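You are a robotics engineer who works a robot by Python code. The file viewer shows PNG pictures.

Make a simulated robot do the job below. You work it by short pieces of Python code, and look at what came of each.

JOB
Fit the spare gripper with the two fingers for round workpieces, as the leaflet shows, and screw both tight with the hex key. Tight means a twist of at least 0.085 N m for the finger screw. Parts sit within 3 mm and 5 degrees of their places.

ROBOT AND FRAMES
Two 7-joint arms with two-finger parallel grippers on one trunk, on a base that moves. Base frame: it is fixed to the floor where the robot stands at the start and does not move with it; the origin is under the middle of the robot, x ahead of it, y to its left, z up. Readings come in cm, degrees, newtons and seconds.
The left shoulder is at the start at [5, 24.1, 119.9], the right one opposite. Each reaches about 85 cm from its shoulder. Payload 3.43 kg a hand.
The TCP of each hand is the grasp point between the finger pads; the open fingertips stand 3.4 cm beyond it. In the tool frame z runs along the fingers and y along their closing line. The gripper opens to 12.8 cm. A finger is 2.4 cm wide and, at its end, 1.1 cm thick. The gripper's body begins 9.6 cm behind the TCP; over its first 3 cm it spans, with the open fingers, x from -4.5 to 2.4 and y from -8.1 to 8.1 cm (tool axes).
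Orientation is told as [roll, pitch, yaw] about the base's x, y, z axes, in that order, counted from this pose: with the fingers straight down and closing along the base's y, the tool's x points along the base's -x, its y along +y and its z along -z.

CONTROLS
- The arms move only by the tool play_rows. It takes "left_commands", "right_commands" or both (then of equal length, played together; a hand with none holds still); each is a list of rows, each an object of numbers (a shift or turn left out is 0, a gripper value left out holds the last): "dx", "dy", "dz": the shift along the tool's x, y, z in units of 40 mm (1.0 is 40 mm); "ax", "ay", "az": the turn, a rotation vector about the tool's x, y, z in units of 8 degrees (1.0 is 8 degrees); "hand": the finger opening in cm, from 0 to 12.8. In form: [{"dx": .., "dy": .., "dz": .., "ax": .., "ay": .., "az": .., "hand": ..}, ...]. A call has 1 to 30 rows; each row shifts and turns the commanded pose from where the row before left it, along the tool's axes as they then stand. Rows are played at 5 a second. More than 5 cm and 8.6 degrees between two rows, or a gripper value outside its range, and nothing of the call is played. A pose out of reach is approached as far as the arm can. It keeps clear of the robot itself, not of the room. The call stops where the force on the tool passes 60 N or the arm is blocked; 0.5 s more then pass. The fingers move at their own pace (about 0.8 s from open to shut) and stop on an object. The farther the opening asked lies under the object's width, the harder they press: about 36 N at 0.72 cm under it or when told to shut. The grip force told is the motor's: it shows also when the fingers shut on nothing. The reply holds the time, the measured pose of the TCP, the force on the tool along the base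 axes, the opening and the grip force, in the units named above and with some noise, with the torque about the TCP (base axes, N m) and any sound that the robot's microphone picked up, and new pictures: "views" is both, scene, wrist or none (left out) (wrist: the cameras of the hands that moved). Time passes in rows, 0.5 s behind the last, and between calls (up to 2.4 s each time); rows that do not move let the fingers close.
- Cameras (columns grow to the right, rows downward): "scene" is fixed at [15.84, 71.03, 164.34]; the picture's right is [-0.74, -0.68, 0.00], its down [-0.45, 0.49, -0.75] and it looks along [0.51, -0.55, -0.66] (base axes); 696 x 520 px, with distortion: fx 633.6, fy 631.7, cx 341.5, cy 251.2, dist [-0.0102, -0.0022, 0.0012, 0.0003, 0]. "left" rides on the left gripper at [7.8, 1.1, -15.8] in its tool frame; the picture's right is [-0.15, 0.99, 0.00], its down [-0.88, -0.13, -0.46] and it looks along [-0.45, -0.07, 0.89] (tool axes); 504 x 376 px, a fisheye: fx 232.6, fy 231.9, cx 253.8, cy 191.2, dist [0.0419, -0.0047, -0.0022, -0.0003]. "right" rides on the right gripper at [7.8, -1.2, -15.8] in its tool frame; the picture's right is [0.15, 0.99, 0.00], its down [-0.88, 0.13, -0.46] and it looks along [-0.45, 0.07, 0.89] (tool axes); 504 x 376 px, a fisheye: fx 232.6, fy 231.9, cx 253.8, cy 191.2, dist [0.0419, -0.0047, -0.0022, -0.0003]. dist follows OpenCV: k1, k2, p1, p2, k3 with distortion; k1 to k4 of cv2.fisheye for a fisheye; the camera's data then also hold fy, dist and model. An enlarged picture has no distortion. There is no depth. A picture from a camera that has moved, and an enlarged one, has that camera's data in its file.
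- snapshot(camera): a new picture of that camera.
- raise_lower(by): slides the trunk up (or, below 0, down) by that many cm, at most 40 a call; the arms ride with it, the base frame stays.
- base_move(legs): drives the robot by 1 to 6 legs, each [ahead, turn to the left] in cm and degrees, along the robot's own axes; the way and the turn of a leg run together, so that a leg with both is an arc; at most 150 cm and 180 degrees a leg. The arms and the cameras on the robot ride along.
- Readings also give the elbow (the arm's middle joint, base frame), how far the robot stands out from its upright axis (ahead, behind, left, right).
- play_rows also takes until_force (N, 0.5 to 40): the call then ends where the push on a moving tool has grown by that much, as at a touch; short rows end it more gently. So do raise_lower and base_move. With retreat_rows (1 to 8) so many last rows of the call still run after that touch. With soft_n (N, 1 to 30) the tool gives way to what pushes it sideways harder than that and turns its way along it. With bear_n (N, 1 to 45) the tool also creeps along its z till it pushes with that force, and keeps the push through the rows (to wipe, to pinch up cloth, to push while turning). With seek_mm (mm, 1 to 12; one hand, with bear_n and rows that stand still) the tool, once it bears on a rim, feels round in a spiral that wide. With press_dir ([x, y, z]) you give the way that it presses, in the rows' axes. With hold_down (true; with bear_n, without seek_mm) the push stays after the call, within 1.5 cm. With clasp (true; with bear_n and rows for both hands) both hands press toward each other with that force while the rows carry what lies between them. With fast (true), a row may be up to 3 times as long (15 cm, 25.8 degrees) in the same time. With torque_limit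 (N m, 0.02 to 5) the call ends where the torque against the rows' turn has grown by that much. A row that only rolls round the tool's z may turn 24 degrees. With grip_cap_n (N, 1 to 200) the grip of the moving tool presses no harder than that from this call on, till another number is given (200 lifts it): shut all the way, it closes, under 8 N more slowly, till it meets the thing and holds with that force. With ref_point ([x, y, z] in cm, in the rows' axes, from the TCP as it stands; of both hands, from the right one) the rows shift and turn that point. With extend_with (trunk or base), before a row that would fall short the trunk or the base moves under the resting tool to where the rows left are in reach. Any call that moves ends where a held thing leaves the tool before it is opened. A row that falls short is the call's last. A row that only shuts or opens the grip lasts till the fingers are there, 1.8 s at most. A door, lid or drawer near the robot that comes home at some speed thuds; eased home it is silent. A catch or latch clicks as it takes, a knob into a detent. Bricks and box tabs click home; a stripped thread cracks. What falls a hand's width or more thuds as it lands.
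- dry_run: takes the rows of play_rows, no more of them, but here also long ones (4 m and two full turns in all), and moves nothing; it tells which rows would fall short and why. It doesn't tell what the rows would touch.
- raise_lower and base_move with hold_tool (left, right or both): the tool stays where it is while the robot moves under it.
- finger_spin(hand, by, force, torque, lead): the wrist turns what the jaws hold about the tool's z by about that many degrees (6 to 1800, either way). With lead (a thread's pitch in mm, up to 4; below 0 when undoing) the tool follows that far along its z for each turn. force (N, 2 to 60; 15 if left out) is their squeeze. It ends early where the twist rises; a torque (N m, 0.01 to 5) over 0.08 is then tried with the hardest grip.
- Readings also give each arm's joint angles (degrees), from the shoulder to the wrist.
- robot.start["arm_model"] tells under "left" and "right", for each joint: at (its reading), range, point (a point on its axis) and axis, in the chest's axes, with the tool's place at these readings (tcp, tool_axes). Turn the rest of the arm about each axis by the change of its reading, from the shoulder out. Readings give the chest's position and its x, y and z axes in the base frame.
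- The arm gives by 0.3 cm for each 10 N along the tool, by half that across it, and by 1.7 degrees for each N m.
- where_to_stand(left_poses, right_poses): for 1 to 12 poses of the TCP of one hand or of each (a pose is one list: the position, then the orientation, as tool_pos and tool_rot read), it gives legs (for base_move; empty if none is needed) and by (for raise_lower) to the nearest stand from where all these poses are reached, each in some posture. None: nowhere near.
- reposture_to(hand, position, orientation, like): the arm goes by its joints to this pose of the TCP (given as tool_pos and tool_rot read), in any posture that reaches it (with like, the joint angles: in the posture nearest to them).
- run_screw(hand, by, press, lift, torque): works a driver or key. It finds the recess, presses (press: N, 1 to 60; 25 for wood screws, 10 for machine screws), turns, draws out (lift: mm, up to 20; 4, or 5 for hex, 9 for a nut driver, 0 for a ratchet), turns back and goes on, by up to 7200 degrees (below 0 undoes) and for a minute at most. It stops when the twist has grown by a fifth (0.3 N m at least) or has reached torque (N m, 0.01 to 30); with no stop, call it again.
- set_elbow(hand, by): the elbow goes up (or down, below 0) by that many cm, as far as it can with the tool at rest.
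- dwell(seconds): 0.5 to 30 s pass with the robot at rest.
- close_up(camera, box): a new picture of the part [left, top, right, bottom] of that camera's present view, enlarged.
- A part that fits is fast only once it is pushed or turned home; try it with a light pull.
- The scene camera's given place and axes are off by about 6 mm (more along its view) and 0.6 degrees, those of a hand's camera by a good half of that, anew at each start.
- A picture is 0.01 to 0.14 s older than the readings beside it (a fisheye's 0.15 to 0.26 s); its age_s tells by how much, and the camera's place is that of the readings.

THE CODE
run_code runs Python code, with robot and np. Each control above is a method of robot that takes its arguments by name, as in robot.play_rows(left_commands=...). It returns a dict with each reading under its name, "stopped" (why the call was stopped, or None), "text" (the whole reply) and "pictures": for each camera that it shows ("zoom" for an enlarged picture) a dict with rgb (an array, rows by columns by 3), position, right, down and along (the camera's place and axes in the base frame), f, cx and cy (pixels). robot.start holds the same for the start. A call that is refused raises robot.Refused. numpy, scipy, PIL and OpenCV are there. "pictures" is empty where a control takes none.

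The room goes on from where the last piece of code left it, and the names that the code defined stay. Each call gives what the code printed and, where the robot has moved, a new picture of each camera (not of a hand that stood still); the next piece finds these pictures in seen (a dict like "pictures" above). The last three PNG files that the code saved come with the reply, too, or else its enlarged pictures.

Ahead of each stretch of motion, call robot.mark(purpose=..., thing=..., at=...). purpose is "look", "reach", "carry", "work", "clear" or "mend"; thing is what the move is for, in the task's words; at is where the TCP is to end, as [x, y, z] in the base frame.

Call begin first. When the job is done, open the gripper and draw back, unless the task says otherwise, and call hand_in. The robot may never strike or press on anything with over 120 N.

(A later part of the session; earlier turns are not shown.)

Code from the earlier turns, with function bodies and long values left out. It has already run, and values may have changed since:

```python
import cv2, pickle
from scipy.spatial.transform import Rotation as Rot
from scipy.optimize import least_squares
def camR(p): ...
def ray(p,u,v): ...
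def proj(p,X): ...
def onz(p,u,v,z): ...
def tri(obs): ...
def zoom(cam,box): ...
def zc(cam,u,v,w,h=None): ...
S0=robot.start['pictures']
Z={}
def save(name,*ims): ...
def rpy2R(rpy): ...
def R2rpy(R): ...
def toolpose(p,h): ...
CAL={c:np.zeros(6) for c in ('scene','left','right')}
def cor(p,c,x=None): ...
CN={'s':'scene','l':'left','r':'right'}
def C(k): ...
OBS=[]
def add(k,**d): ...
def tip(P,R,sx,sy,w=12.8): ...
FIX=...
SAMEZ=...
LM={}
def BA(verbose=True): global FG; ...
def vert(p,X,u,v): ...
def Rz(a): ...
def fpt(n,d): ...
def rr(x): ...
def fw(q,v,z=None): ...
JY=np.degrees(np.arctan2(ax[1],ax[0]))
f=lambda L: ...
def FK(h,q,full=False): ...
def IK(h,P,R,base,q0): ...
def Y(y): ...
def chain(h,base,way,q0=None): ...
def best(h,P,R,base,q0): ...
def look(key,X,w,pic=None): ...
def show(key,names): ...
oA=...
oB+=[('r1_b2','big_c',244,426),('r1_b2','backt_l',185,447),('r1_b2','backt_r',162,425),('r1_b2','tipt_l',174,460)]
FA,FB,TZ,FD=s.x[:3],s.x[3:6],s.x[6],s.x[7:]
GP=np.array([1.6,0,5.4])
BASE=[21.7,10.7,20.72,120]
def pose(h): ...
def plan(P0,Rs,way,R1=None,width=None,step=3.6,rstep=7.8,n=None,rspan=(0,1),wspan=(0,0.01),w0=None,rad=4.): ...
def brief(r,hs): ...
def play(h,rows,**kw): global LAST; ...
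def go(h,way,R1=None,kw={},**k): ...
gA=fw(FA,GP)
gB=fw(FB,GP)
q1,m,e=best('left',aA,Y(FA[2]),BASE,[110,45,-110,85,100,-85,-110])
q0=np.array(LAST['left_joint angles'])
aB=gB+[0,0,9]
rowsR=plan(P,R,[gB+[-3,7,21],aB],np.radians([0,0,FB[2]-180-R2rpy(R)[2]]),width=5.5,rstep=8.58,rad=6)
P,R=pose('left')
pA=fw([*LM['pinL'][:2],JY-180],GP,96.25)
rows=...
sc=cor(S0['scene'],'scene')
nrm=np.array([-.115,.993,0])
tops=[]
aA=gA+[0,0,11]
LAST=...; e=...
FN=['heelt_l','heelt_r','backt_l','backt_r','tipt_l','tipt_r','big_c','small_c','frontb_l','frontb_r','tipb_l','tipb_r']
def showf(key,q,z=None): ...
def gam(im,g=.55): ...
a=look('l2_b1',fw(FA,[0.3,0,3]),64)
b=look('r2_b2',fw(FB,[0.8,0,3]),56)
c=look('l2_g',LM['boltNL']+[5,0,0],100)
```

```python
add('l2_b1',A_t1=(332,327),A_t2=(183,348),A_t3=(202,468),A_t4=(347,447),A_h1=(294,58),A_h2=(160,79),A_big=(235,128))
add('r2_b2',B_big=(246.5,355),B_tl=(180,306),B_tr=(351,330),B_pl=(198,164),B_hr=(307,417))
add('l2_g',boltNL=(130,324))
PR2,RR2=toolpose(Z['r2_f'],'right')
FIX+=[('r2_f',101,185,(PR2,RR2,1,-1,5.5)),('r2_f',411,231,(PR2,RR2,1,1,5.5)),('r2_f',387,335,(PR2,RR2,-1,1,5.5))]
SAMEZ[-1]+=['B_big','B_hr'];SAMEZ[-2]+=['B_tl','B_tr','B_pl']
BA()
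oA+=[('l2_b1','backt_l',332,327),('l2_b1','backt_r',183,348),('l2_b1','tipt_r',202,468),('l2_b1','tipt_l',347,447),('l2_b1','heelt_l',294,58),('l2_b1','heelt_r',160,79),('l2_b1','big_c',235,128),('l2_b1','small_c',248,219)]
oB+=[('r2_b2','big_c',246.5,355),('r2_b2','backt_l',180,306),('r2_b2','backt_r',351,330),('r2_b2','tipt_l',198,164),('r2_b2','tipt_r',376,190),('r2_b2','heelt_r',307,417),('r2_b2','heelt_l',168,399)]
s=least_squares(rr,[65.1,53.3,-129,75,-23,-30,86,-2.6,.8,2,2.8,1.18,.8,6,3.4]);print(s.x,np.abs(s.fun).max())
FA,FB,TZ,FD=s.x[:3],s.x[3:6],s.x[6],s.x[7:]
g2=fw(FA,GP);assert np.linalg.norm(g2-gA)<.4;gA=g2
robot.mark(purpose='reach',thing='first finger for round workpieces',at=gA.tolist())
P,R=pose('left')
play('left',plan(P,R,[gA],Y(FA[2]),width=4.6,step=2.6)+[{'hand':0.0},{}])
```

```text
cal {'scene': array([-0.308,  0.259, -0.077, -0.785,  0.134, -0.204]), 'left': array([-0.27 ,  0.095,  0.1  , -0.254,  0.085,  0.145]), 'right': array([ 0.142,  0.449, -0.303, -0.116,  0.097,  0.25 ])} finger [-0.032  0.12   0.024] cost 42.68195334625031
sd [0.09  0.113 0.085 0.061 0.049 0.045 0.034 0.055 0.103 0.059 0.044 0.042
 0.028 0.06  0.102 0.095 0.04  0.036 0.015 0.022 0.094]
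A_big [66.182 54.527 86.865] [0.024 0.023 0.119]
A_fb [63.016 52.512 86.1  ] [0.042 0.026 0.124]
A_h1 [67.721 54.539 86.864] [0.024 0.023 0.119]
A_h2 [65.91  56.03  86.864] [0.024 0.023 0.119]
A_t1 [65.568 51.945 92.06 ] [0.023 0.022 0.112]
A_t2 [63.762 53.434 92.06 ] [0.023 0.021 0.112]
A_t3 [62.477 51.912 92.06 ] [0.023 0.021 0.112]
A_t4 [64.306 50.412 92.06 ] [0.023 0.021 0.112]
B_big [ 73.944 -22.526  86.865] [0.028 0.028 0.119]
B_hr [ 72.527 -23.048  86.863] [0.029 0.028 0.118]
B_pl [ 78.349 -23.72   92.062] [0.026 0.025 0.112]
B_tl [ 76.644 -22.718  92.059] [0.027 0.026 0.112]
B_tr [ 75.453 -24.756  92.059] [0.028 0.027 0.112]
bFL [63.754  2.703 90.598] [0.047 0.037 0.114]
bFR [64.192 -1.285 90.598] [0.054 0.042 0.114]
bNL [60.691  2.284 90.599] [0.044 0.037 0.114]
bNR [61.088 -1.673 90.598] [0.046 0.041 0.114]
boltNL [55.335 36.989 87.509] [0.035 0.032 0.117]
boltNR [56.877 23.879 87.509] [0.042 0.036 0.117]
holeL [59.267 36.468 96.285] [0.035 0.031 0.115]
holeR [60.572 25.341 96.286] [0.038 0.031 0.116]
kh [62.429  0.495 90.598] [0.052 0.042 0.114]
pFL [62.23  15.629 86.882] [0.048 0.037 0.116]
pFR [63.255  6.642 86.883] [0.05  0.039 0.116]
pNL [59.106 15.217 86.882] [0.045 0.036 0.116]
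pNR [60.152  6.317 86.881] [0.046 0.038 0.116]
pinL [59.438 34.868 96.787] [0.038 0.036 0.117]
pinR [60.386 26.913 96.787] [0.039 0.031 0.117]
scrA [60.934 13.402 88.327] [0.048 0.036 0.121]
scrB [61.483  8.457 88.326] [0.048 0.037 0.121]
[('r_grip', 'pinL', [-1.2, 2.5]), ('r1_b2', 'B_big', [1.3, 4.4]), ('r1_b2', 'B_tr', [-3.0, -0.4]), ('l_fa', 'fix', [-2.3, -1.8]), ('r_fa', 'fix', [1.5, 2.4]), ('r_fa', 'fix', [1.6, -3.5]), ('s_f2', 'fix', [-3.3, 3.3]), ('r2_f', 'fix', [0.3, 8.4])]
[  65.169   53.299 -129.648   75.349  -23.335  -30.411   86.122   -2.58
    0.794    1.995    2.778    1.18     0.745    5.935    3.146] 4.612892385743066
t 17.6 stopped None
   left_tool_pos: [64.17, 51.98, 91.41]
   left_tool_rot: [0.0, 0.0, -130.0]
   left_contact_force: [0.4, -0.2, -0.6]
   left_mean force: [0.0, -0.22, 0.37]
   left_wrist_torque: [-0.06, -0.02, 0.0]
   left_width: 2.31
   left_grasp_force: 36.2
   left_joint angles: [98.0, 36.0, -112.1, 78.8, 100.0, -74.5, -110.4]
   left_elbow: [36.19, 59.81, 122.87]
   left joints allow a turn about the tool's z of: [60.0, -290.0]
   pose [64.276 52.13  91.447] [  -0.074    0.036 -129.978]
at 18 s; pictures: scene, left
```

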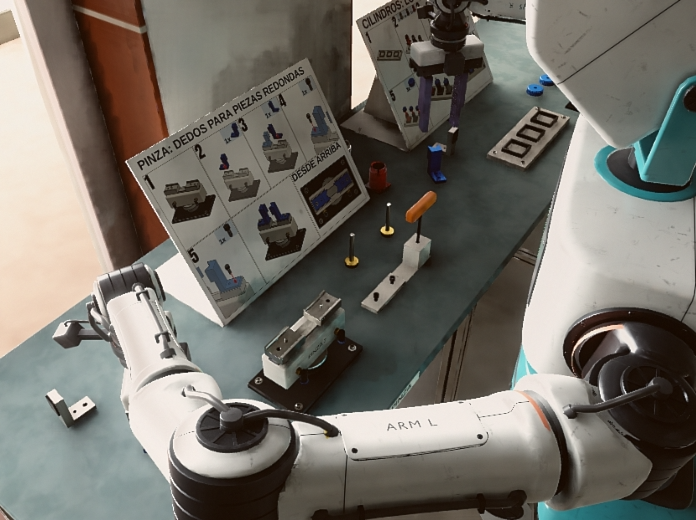

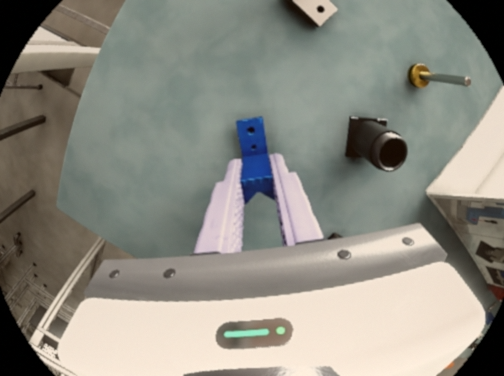

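```python
ax=LM['holeL']-LM['holeR'];JY=np.degrees(np.arctan2(ax[1],ax[0]));JZ=LM['holeL'][2];print(JY)
pA=fw([*LM['pinL'][:2],JY-180],GP,JZ)
robot.mark(purpose='carry',thing='first finger for round workpieces',at=pA.tolist())
hv=pA+[2.2,0.6,3.2]
go('left',[[gA[0],gA[1]-.5,hv[2]+1.0],hv],Y(JY-180),step=3.0,rspan=(.1,1),rad=6)
a=look('l3',LM['pinL']+[1,0,1.5],100);show('l3',['holeL','pinL'])
save('a.png',cv2.resize(gam(a,.7),None,fx=2,fy=2,interpolation=cv2.INTER_CUBIC))
```

```text
96.68695862422055
t 20.7 stopped None
   left_tool_pos: [61.76, 33.78, 105.06]
   left_tool_rot: [-0.1, -0.2, -83.1]
   left_contact_force: [0.7, -0.6, -1.2]
   left_wrist_torque: [0.0, 0.03, -0.03]
   left_width: 2.31
   left_grasp_force: 36.1
   left_joint angles: [115.5, 21.9, -107.8, 93.0, 113.5, -81.7, -38.1]
   left_elbow: [39.64, 53.58, 132.25]
   left joints allow a turn about the tool's z of: [130.0, -230.0]
   pose [ 61.889  33.665 105.1  ] [ -0.056  -0.137 -83.21 ]
l3 {'holeL': [204.4, 171.1], 'pinL': [215.5, 248.3]}
at 21 s; pictures: scene, left, a.png
```

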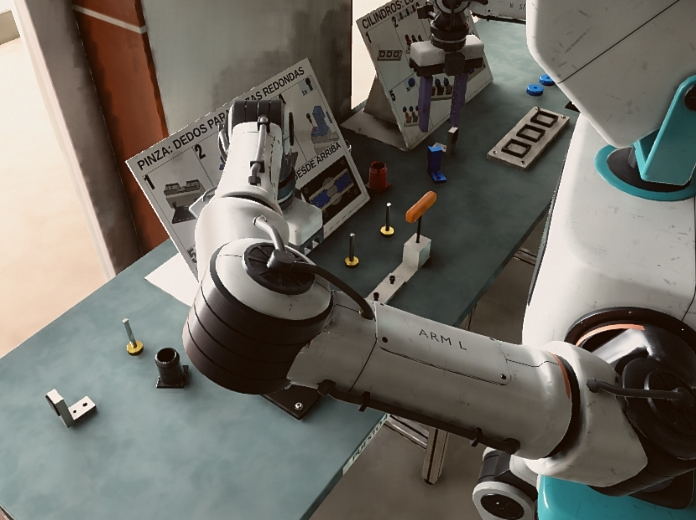

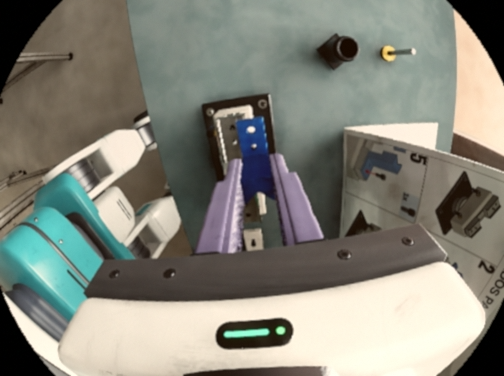

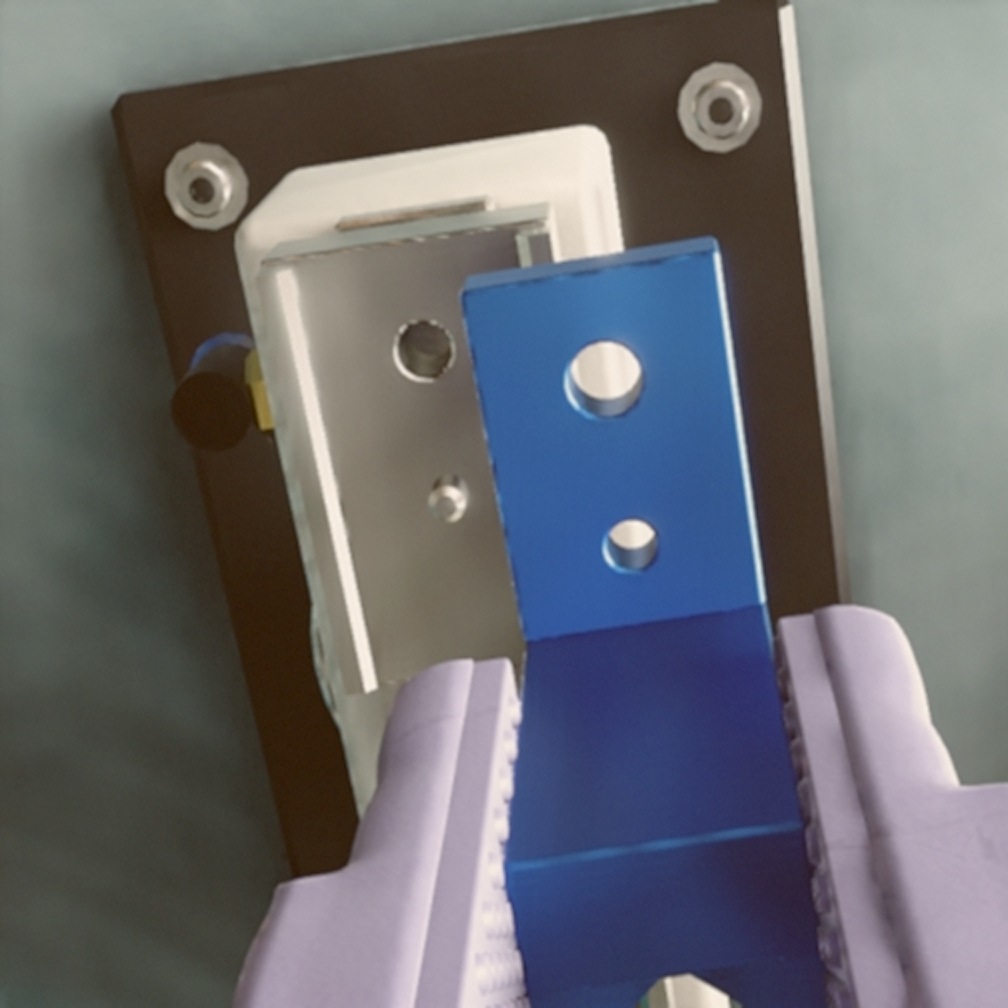

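```python
P,R=pose('right');print('right now',P,R2rpy(R),' at 15s',PR2,R2rpy(RR2))
def fitf(key,h,o,x0,prior=None):
    Pt,Rt=toolpose(Z[key],h);c=C(key)
    def r(x):
        Rf=Rot.from_euler('xyz',x[3:],degrees=True).as_matrix();e=[]
        for n,u,v in o: e+=list(proj(c,x[:3]+Rf@fpt(n,FD))[0]-[u,v])
        if prior is not None: e+=list((x-x0)/prior)
        return e
    s=least_squares(r,x0);print('finger',s.x,'res',np.abs(s.fun).max(),'grasp pt in finger frame',Rot.from_euler('xyz',s.x[3:],degrees=True).as_matrix().T@(Pt-s.x[:3]));return s.x
h2=lambda u,v:((u-.5)/2,(v-.5)/2)
o=[(n,*h2(u,v)) for n,u,v in [('heelt_l',719,251),('heelt_r',462,291),('big_c',604,379),('small_c',630,545),('backf_l',767,604),('backf_r',526,640),('backt_r',508,868),('backt_l',806,824)]]
P,R=pose('left');x0=np.r_[P-Rz(JY-180)@GP,0,0,JY-180]
fitf('l3','left',o,x0);xf=fitf('l3','left',o,x0,np.array([.3,.3,.1,.3,.3,1]))
hh=onz(C('l3'),*h2(425,350),JZ);pp=onz(C('l3'),*h2(447,503),JZ+.5);print(hh,hh-LM['holeL'],pp,pp-LM['pinL'])
bb=onz(C('l3'),*h2(201,191),LM['boltNL'][2]);b2=onz(C('l3'),*h2(722,109),LM['boltNL'][2]);print(bb,bb-LM['boltNL'],np.degrees(np.arctan2(*(b2-bb)[1::-1])))
a=look('l3b',LM['holeR'],64);show('l3b',['holeR','pinR'])
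```

```text
right now [ 76.646 -24.155 100.54 ] [  0.364   0.061 149.852]  at 15s [ 76.659 -24.156 100.528] [  0.358   0.07  149.855]
finger [ 61.683  35.33   99.587  -0.419   0.665 -82.902] res 1.575246491767416 grasp pt in finger frame [ 1.613 -0.041  5.532]
finger [ 61.689  35.339  99.653  -0.327   0.385 -82.837] res 1.8331586671881155 grasp pt in finger frame [ 1.65  -0.041  5.458]
[59.435 36.384 96.285] [ 0.168 -0.084  0.   ] [59.607 34.795 96.785] [ 0.169 -0.072 -0.002]
[55.498 36.939 87.509] [ 0.163 -0.05   0.   ] 6.72333733713124
l3b {'holeR': [253.2, 247.1], 'pinR': [236.5, 181.1]}
at 21 s; pictures: 087_zoom.png
```

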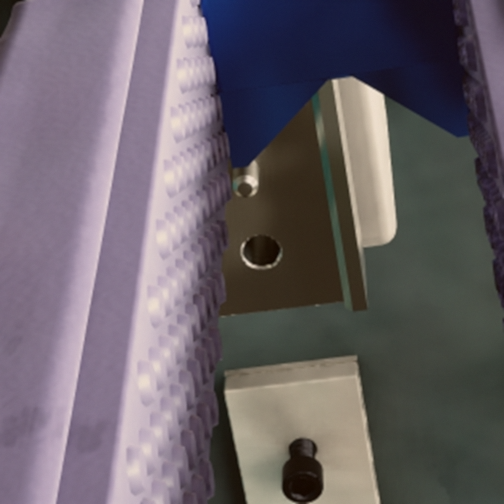

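```python
P,R=pose('left');oA_t=R.T@(xf[:3]-P);yawA=R2rpy(R)[2]+(JY-180-xf[5])
pinLl=(pp+hh+Rz(JY)@[-1.6,0,0])/2;pinLl[2]=JZ
tg=pinLl-Y(yawA)@oA_t;print(tg,yawA)
go('left',[tg+[0,0,2.2],tg+[0,0,1.0]],Y(yawA),step=1.2)
a=look('l4',LM['pinL']+[0,0,1.5],100)
print(2*proj(C('l4'),[hh,pp,bb,b2])+.5)
P,R=pose('left');print('origin',P+R@oA_t,'pin',pinLl)
save('a.png',cv2.resize(gam(a,.7),None,fx=2,fy=2,interpolation=cv2.INTER_CUBIC))
```

```text
[ 59.796  33.106 101.728] -83.68631365163527
t 21.9 stopped None
   left_tool_pos: [59.79, 33.35, 102.51]
   left_tool_rot: [-0.1, -0.1, -83.6]
   left_contact_force: [0.2, 0.5, -0.5]
   left_wrist_torque: [-0.03, 0.01, -0.02]
   left_width: 2.31
   left_grasp_force: 35.7
   left_joint angles: [114.1, 23.7, -108.7, 99.5, 110.8, -78.7, -34.3]
   left_elbow: [39.18, 54.42, 131.36]
   left joints allow a turn about the tool's z of: [140.0, -230.0]
   pose [ 59.791  33.242 102.613] [ -0.143  -0.072 -83.657]
[[500.02  318.102]
 [523.387 489.468]
 [207.664 145.98 ]
 [779.623  51.38 ]]
origin [59.595 34.923 97.168] pin [59.614 34.795 96.285]
at 22 s; pictures: scene, left, a.png
```

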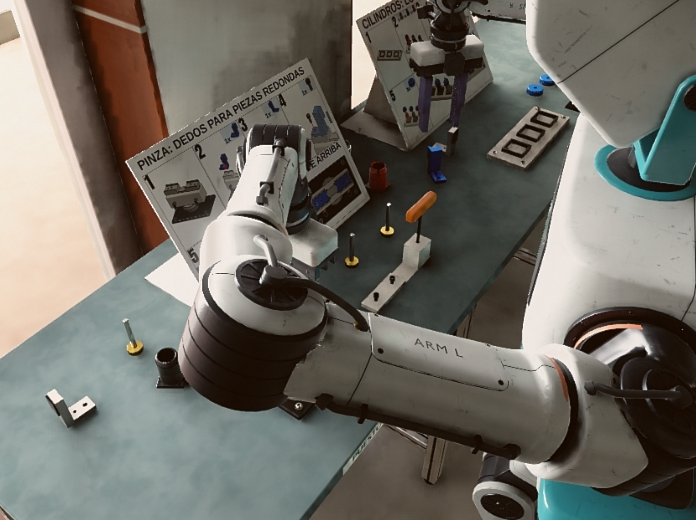

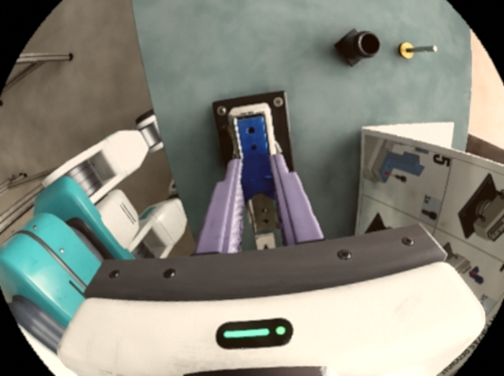

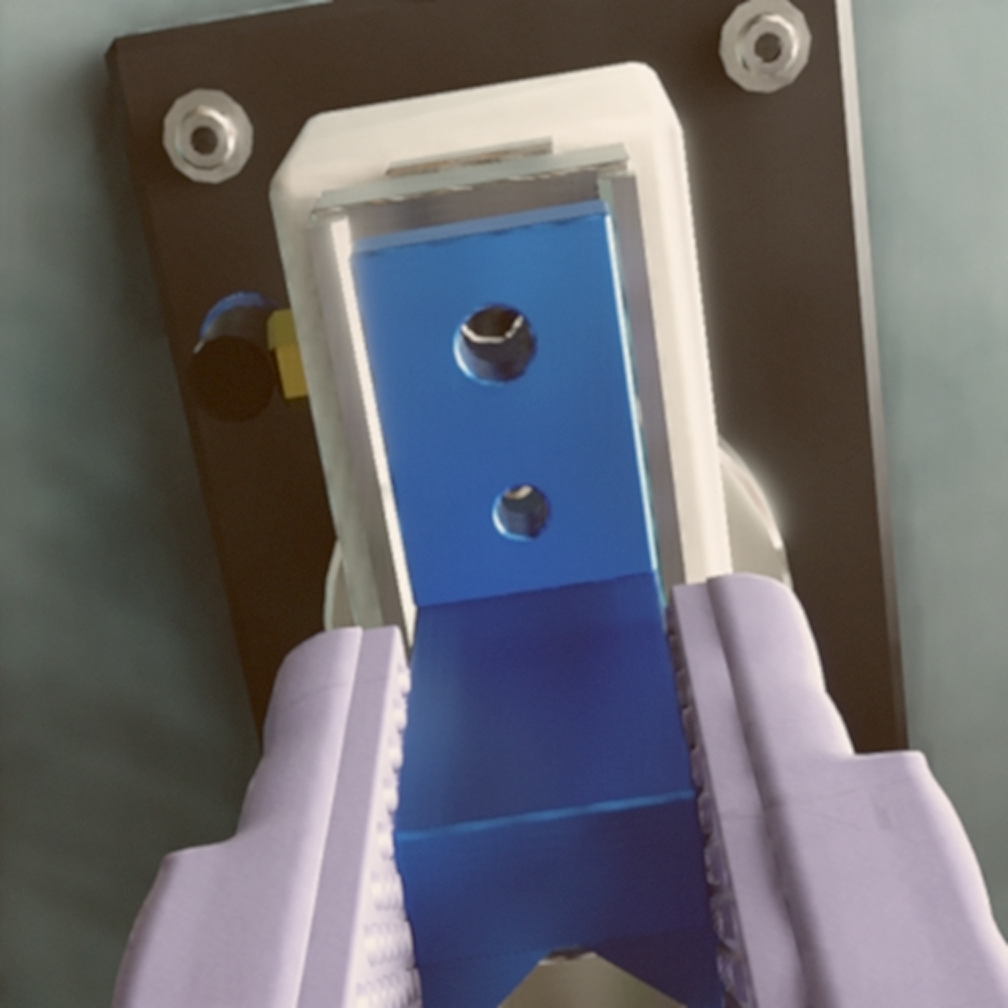

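```python
a=look('l4',LM['pinL']+[0,0,1.5],100)
print(2*proj(C('l4'),[hh,pp,bb,b2])+.5)
P,R=pose('left');print(P,R2rpy(R),'origin',P+R@oA_t,'pin',pinLl)
save('a.png',cv2.resize(gam(a,.7),None,fx=2,fy=2,interpolation=cv2.INTER_CUBIC))
b=look('l4b',LM['holeR']+[0,1,0],50);show('l4b',['holeR','pinR'])
c=look('l4c',LM['holeL']+[0,-.3,.5],50);print(proj(C('l4c'),[hh,pp]))
save('b.png',gam(b,.7),gam(c,.7))
```

```text
[[500.02  318.102]
 [523.387 489.468]
 [207.664 145.98 ]
 [779.623  51.38 ]]
[ 59.791  33.242 102.613] [ -0.143  -0.072 -83.657] origin [59.595 34.923 97.168] pin [59.614 34.795 96.285]
l4b {'holeR': [250.6, 307.2], 'pinR': [237.0, 234.1]}
[[266.939 229.595]
 [286.895 375.944]]
at 22 s; pictures: a.png, b.png
```

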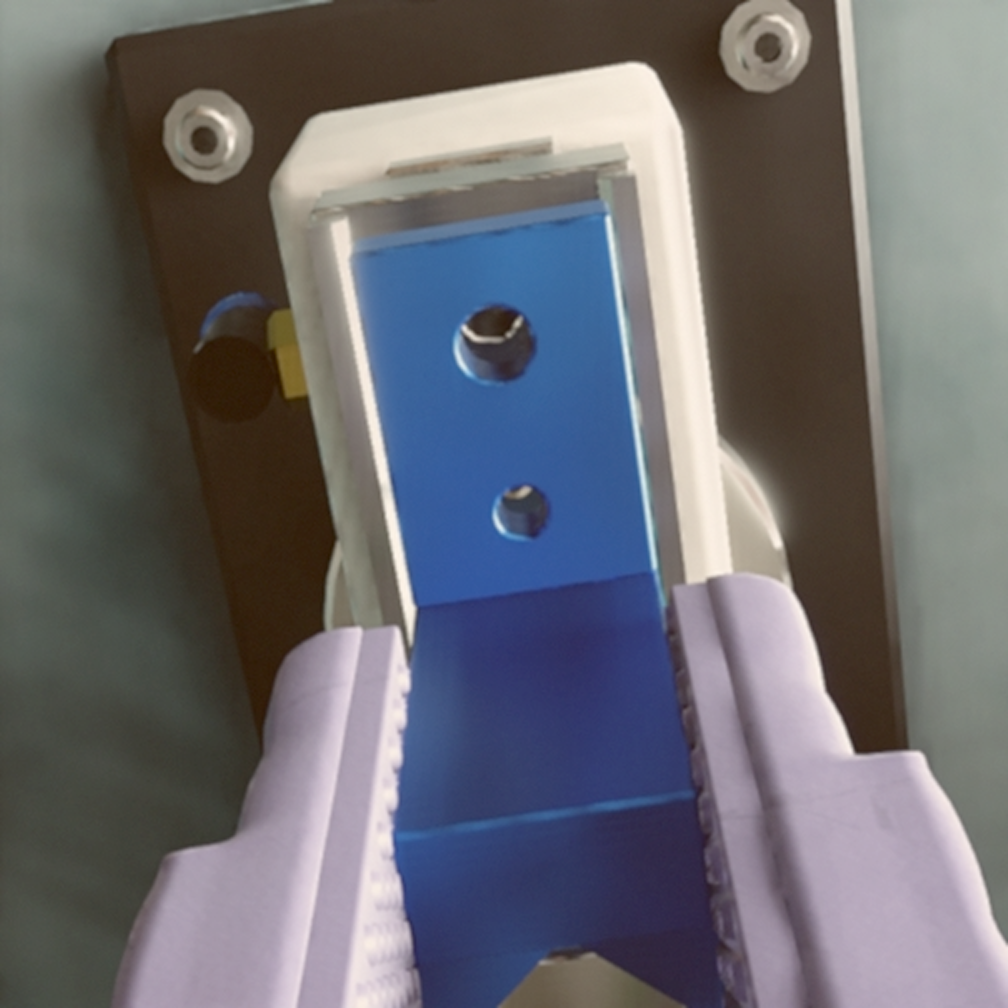

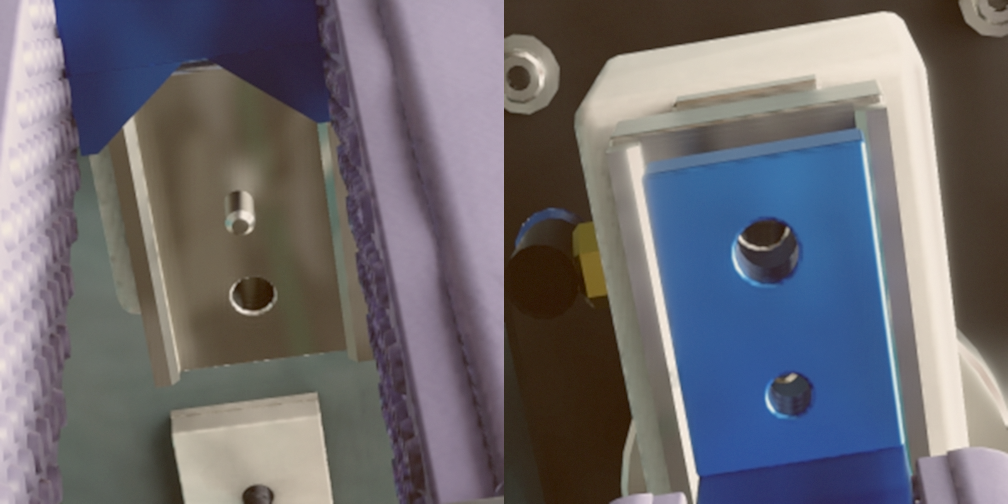

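```python
import re
VO={}
def vid(k): return re.match(r'[slr]\d*',k).group(0) if k[0]!='s' else 's'
def shiftv(q,o):
    q=dict(q);q['position']=q['position']+o[:3];Rv=Rot.from_rotvec(np.radians(o[3:])).as_matrix()
    for a in ('right','down','along'): q[a]=Rv@q[a]
    return q
def C0(k): return cor(Z[k],CN[k[0]])
def C(k): return shiftv(C0(k),VO.get(vid(k),np.zeros(6)))
def BA(verbose=True):
    global FG
    names=sorted({o[3] for o in OBS if len({vid(q[0]) for q in OBS if q[3]==o[3]})>1})
    obs=[o for o in OBS if o[3] in names]
    X0=[LM[n] if n in LM else tri([(C(o[0]),o[1],o[2]) for o in obs if o[3]==n])[0] for n in names]
    keys=sorted({o[0] for o in obs}|{f[0] for f in FIX});vs=sorted({vid(o[0]) for o in obs}-{'s'});nv=len(vs)
    by={k:([names.index(o[3]) for o in obs if o[0]==k],np.array([o[1:3] for o in obs if o[0]==k])) for k in keys}
    def res(x,det=False):
        cal={'scene':x[:6],'left':x[6:12],'right':x[12:18]};fg=x[18:21];vo=x[21:21+6*nv].reshape(-1,6);X=x[21+6*nv:].reshape(-1,3)
        c0={k:cor(Z[k],CN[k[0]],cal[CN[k[0]]]) for k in keys}
        r=[];d=[]
        for k,(ix,uv) in by.items():
            if not ix: continue
            c=shiftv(c0[k],vo[vs.index(vid(k))]) if k[0]!='s' else c0[k]
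            e=proj(c,X[ix])-uv;r+=list(e.ravel()/1.0)
            if det: d+=[(k,names[i],ee) for i,ee in zip(ix,e)]
        for k,u,v,(P,R,sx,sy,w) in FIX:
            e=proj(c0[k],P+R@np.array([sx*(1.2+fg[0]),sy*(w/2+fg[1]),3.4+fg[2]]))[0]-[u,v];r+=list(e/(7 if k[0]=='s' else 2.));d.append((k,'fix',e))
        for g in SAMEZ:
            g=[names.index(n) for n in g if n in names]
            if len(g)>1: r+=list((X[g,2]-X[g,2].mean())/0.01)
        r+=list(x[:6]/[.6,.6,.9,.6,.6,.6])+list(x[6:18]/.35)+list(fg/.1)+list((vo/[.1,.1,.1,.06,.06,.06]).ravel())
        return d if det else np.array(r)
    s=least_squares(res,np.r_[CAL['scene'],CAL['left'],CAL['right'],FG,np.ravel([VO.get(v,np.zeros(6)) for v in vs]),np.ravel(X0)],loss='soft_l1',f_scale=2,max_nfev=25,x_scale='jac')
    x=s.x;CAL.update(scene=x[:6],left=x[6:12],right=x[12:18]);FG=x[18:21]
    for i,v in enumerate(vs): VO[v]=x[21+6*i:27+6*i]
    for i,n in enumerate(names): LM[n]=x[21+6*nv+3*i:24+6*nv+3*i]
    print('cal',CAL,'finger',FG,'cost',s.cost);print(VO)
    if verbose: print({n:LM[n] for n in names})
    print([(k,n,e.round(1).tolist()) for k,n,e in res(x,True) if np.linalg.norm(e)>2.2])
add('l3',holeL=h2(425,350),pinL=h2(447,503),boltNL=h2(201,191),boltFL=h2(722,109))
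add('l3b',holeR=(261,252),pinR=(245,187),scrA=(303,487))
add('l4',boltNL=h2(205,141),boltFL=h2(768,47))
add('l4b',holeR=(253,295),pinR=(240,226))
add('l2_g',boltFL=(270,178));add('s_grip',boltFL=(187,375));add('r1_grip',boltFL=(274,368));add('l1_grip',boltFL=(485,327))
LM['boltFL']=b2.copy();SAMEZ[2].append('boltFL')
BA()
c=C('l3');print('dia hole',np.linalg.norm(onz(c,*h2(394,350),JZ)-onz(c,*h2(456,350),JZ)),'big',np.linalg.norm(onz(c,*h2(565,379),100.4)-onz(c,*h2(644,379),100.4)),'small',np.linalg.norm(onz(c,*h2(602,545),100.4)-onz(c,*h2(658,545),100.4)),'pin',np.linalg.norm(onz(c,*h2(427,500),96.7)-onz(c,*h2(468,500),96.7)))
```

```text
cal {'scene': array([-0.155,  0.201, -0.124, -0.82 ,  0.049, -0.085]), 'left': array([-0.301,  0.062,  0.076, -0.319,  0.114,  0.209]), 'right': array([ 0.117,  0.462, -0.184, -0.075,  0.17 ,  0.287])} finger [-0.037  0.106  0.021] cost 68.45386844110114
{'l': array([-0.024, -0.006, -0.067,  0.014,  0.007, -0.031]), 'l1': array([ 0.048,  0.002, -0.006, -0.002, -0.001, -0.005]), 'l2': array([ 0.117,  0.002,  0.02 ,  0.001, -0.01 ,  0.004]), 'l3': array([-0.101,  0.038, -0.091, -0.006,  0.02 ,  0.04 ]), 'l4': array([-0.016,  0.007,  0.251, -0.007,  0.003,  0.   ]), 'r': array([ 0.048, -0.009, -0.013,  0.003,  0.012, -0.031]), 'r1': array([-0.019, -0.072,  0.018, -0.011, -0.005,  0.022]), 'r2': array([ 0.024,  0.04 , -0.012,  0.004,  0.007, -0.002])}
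{'A_big': array([66.295, 54.535, 86.807]), 'A_fb': array([63.114, 52.524, 86.042]), 'A_h1': array([67.838, 54.546, 86.805]), 'A_h2': array([66.023, 56.041, 86.806]), 'A_t1': array([65.673, 51.942, 92.006]), 'A_t2': array([63.864, 53.435, 92.005]), 'A_t3': array([62.573, 51.911, 92.005]), 'A_t4': array([64.406, 50.406, 92.005]), 'B_big': array([ 73.937, -22.494,  86.807]), 'B_hr': array([ 72.52 , -23.015,  86.803]), 'B_pl': array([ 78.334, -23.681,  92.01 ]), 'B_tl': array([ 76.632, -22.682,  92.005]), 'B_tr': array([ 75.442, -24.717,  92.005]), 'bFL': array([63.755,  2.695, 90.555]), 'bFR': array([64.185, -1.288, 90.555]), 'bNL': array([60.692,  2.28 , 90.556]), 'bNR': array([61.095, -1.668, 90.554]), 'boltFL': array([62.953, 37.878, 87.469]), 'boltNL': array([55.397, 36.977, 87.467]), 'boltNR': array([56.893, 23.865, 87.468]), 'holeL': array([59.313, 36.439, 96.23 ]), 'holeR': array([60.584, 25.314, 96.23 ]), 'kh': array([62.428,  0.49 , 90.554]), 'pFL': array([62.249, 15.614, 86.833]), 'pFR': array([63.264,  6.633, 86.834]), 'pNL': array([59.126, 15.203, 86.832]), 'pNR': array([60.163,  6.309, 86.831]), 'pinL': array([59.478, 34.841, 96.74 ]), 'pinR': array([60.401, 26.867, 96.745]), 'scrA': array([60.948, 13.395, 88.261]), 'scrB': array([61.5  ,  8.44 , 88.261])}
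[('r1_b2', 'B_big', [1.1, 4.4]), ('r1_b2', 'B_tr', [-3.4, -0.5]), ('r_fa', 'fix', [-0.1, -3.8]), ('s_f2', 'fix', [-2.2, -2.3]), ('s_f2', 'fix', [-1.8, -2.9]), ('s_f2', 'fix', [-4.4, 1.2]), ('r2_f', 'fix', [0.2, 8.0])]
dia hole 0.6845333620007342 big 0.7303530778661207 small 0.5365080695308836 pin 0.45944444479998386
at 22 s; pictures: none, as the robot has not moved
```

```python
ax=LM['holeL']-LM['holeR'];JY=np.degrees(np.arctan2(ax[1],ax[0]));JZ=LM['holeL'][2]
o=[(n,*h2(u,v)) for n,u,v in [('heelt_l',610,212),('heelt_r',351,255),('big_c',495,345),('small_c',522,513),('backf_l',659,572),('backf_r',417,607),('backt_r',398,836),('backt_l',696,793)]]
P,R=pose('left');x0=np.r_[P+VO['l4'][:3]+R@oA_t,0,0,JY-180]
xf=fitf('l4','left',o,x0,np.array([.3,.3,.1,.3,.3,1]))
d=LM['pinL']-xf[:3];print(d,JY-180-xf[5],'height',xf[2]-JZ)
assert np.linalg.norm(d[:2])<.3
t1=P+[d[0],d[1],-.3]
rows=plan(P,R,[t1],n=1)+[{'dz':.2/4}]*7
play('left',rows,until_force=6)
a=look('l5',LM['holeL']+[0,-.3,.5],60)
save('a.png',cv2.resize(gam(a,.7),None,fx=2,fy=2,interpolation=cv2.INTER_CUBIC))
```

```text
finger [ 59.579  34.925  97.396  -0.221   0.312 -83.204] res 2.373860502331951 grasp pt in finger frame [ 1.668 -0.008  5.225]
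[-0.1   -0.084 -0.657] -0.2803177379946362 height 1.1665808039735452
t 23.9 stopped stopped in row 7 (left hand): the force on the tool changed by as much as was asked; the commanded pose now lies on the row's line, as far along as the tool got
   left_tool_pos: [59.64, 33.2, 101.68]
   left_tool_rot: [0.2, 0.0, -83.6]
   left_contact_force: [0.6, -0.6, 0.6]
   left_wrist_torque: [0.03, 0.02, -0.02]
   left_width: 2.31
   left_grasp_force: 35.9
   left_joint angles: [114.1, 23.6, -109.8, 100.4, 110.3, -77.2, -33.7]
   left_elbow: [39.02, 54.53, 131.38]
   left joints allow a turn about the tool's z of: [140.0, -230.0]
   stopped in row 7 (left hand): the force on the tool changed by as much as was asked; the commanded pose now lies on the row's line, as far along as the tool got
   pose [ 59.63   33.275 101.782] [ -0.066   0.144 -83.847]
at 24 s; pictures: scene, left, a.png
```

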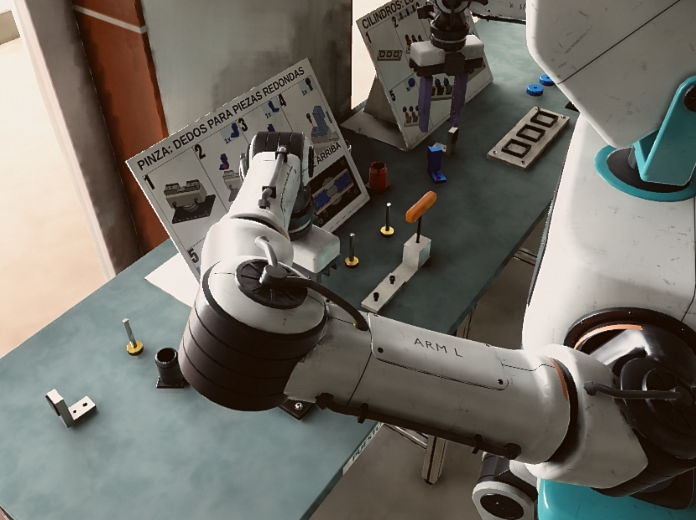

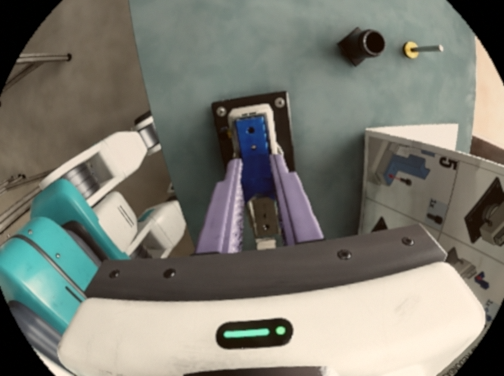

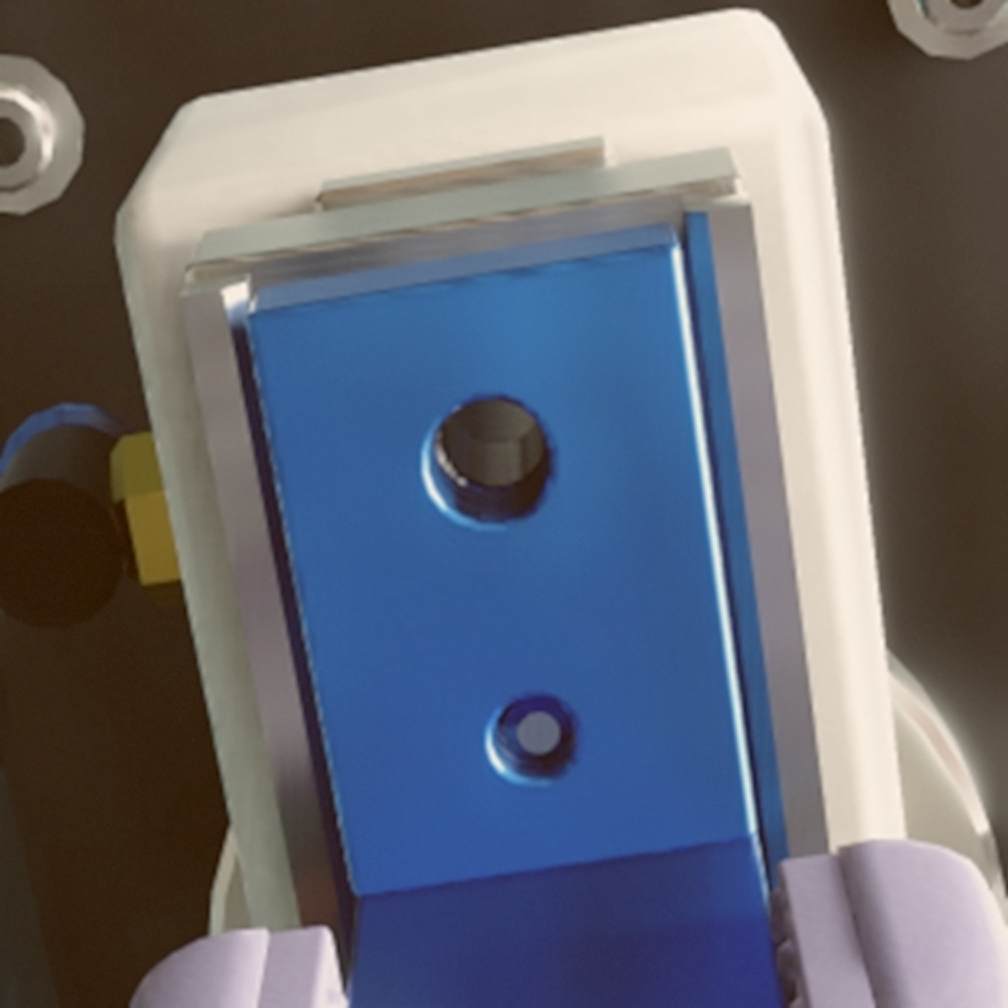

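```python
P,R=pose('left')
robot.mark(purpose='work',thing='first finger for round workpieces',at=P.tolist())
play('left',[{}]*3,bear_n=8)
park=np.array([57,63,109.])
robot.mark(purpose='clear',thing='first finger for round workpieces',at=park.tolist())
P,R=pose('left')
play('left',[{'hand':4.6}]+plan(P,R,[P+[0,0,8.5],park],rad=3.5))
gB=fw(FB,GP)
robot.mark(purpose='reach',thing='second finger for round workpieces',at=gB.tolist())
P,R=pose('right')
play('right',plan(PR2,R,[gB],Y(FB[2]-180),width=4.6,step=2.6)+[{'hand':0.0},{}])
a=look('s5',LM['pinL']+[0,0,2],100)
b=look('r3',gB+[0,0,-2],90)
```

```text
t 24.6 stopped None
   left_tool_pos: [59.64, 33.19, 101.67]
   left_tool_rot: [0.2, 0.1, -83.6]
   left_contact_force: [-1.6, -0.3, 8.7]
   left_mean force: [-0.54, 0.28, 5.83]
   left_wrist_torque: [0.04, 0.09, 0.0]
   left_width: 2.31
   left_grasp_force: 36.4
   left_joint angles: [113.9, 23.5, -109.8, 100.2, 110.2, -77.3, -33.7]
   left_elbow: [39.02, 54.53, 131.38]
   left joints allow a turn about the tool's z of: [140.0, -230.0]
   pose [ 59.634  33.26  101.779] [ -0.055   0.234 -83.819]
t 28.3 stopped None
   left_tool_pos: [56.62, 62.95, 108.55]
   left_tool_rot: [0.2, 0.0, -83.6]
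   left_contact_force: [-0.5, 0.7, -0.1]
   left_wrist_torque: [0.03, -0.01, 0.01]
   left_width: 4.63
   left_grasp_force: 0.0
   left_joint angles: [118.6, 52.2, -111.6, 79.8, 106.5, -94.6, -79.3]
   left_elbow: [26.52, 63.03, 129.28]
   left joints allow a turn about the tool's z of: [90.0, -260.0]
   pose [ 56.668  62.85  108.399] [ -0.005   0.158 -83.69 ]
t 30.8 stopped None
   right_tool_pos: [76.7, -24.01, 91.49]
   right_tool_rot: [0.0, 0.2, 149.6]
   right_contact_force: [0.1, -0.1, -0.1]
   right_mean force: [0.06, -0.51, 0.14]
   right_wrist_torque: [0.02, -0.04, -0.03]
   right_width: 2.34
   right_grasp_force: 35.7
   right_joint angles: [118.2, 83.6, -129.7, 94.3, -87.9, 78.2, 60.7]
   right_elbow: [50.4, -37.15, 120.91]
   right joints allow a turn about the tool's z of: [110.0, -230.0]
   pose [ 76.633 -24.013  91.631] [  0.076   0.079 149.412]
at 31 s; pictures: scene, right, left, 119_zoom.png, 121_zoom.png
```

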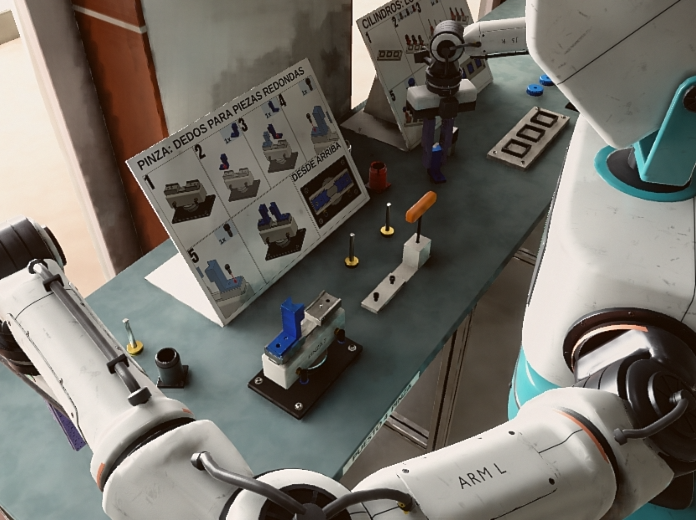

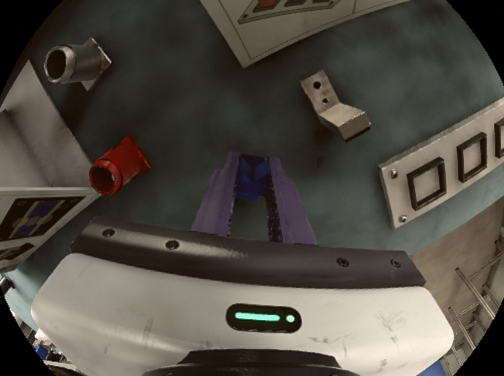

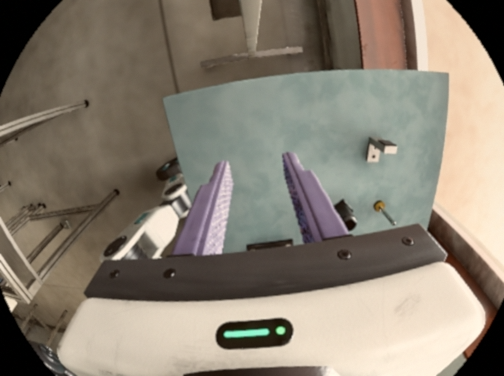

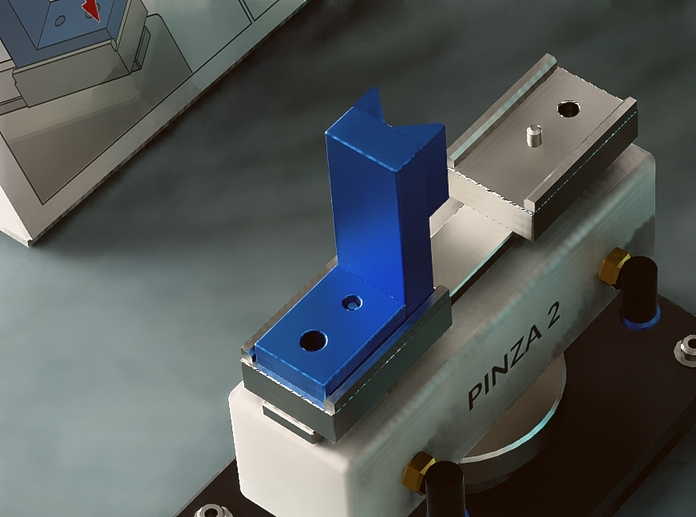

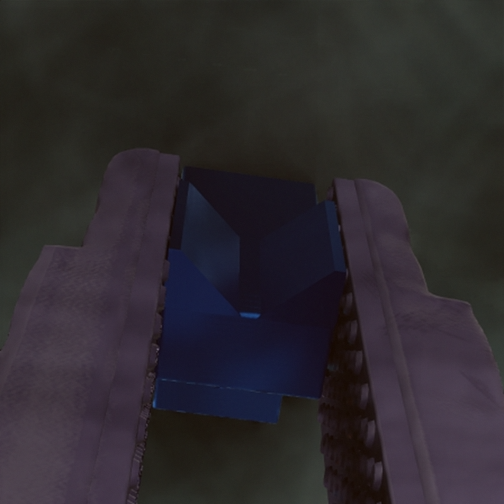

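```python
FAp=np.array([*LM['pinL'][:2],JY-180]);showf('s5',FAp,JZ)
pB=fw([*LM['pinR'][:2],JY],GP,JZ)
P,R=pose('right');P=(P+np.array(LAST['right_tool_pos'])+gB)/3
rows=plan(P,R,[[75.5,-22.5,108],pB+[0,-3,6.3],pB+[0,0,1.4]],Y(JY-180),rspan=(.12,.9),rad=7,rstep=8.3)
t=robot.dry_run(right_commands=rows[:30])['text'];print(len(rows),t)
assert 'every row' in t and len(rows)<=30
robot.mark(purpose='carry',thing='second finger for round workpieces',at=pB.tolist())
play('right',rows)
a=look('r4',LM['pinR']+[0,4,0],130);show('r4',['holeL','pinL','boltNL','boltFL','pinR'])
save('a.png',cv2.resize(gam(a,.6),None,fx=2,fy=2,interpolation=cv2.INTER_CUBIC))
b=look('s6',LM['pinR']+[0,0,2],70);save('b.png',gam(b,.7))
```

```text
s5 {'heelt_l': [254.4, 342.5], 'heelt_r': [323.2, 384.4], 'backt_l': [324.8, 131.5], 'backt_r': [395.7, 171.5], 'tipt_l': [373.7, 86.6], 'tipt_r': [444.1, 125.5], 'big_c': [312.9, 339.6], 'small_c': [351.8, 301.6], 'frontb_l': [366.9, 254.0], 'frontb_r': [434.5, 293.3], 'tipb_l': [379.2, 158.7], 'tipb_r': [448.2, 197.6]}
22 every row is in reach
t 35.7 stopped None
   right_tool_pos: [60.04, 28.29, 103.14]
   right_tool_rot: [0.1, 0.0, -83.0]
   right_contact_force: [0.8, 1.0, -0.7]
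   right_wrist_torque: [0.02, -0.02, 0.01]
   right_width: 2.34
   right_grasp_force: 35.6
   right_joint angles: [108.6, 7.2, -99.8, 88.8, -71.4, 83.4, 2.8]
   right_elbow: [62.86, -1.55, 129.59]
   right joints allow a turn about the tool's z of: [200.0, -170.0]
   pose [ 60.08   28.216 103.178] [  0.195  -0.026 -83.193]
r4 {'holeL': [265.6, 46.2], 'pinL': [255.1, 115.8], 'boltNL': [144.9, 2.1], 'boltFL': [361.9, 38.7], 'pinR': [210.3, 404.0]}
at 36 s; pictures: scene, right, a.png, b.png
```

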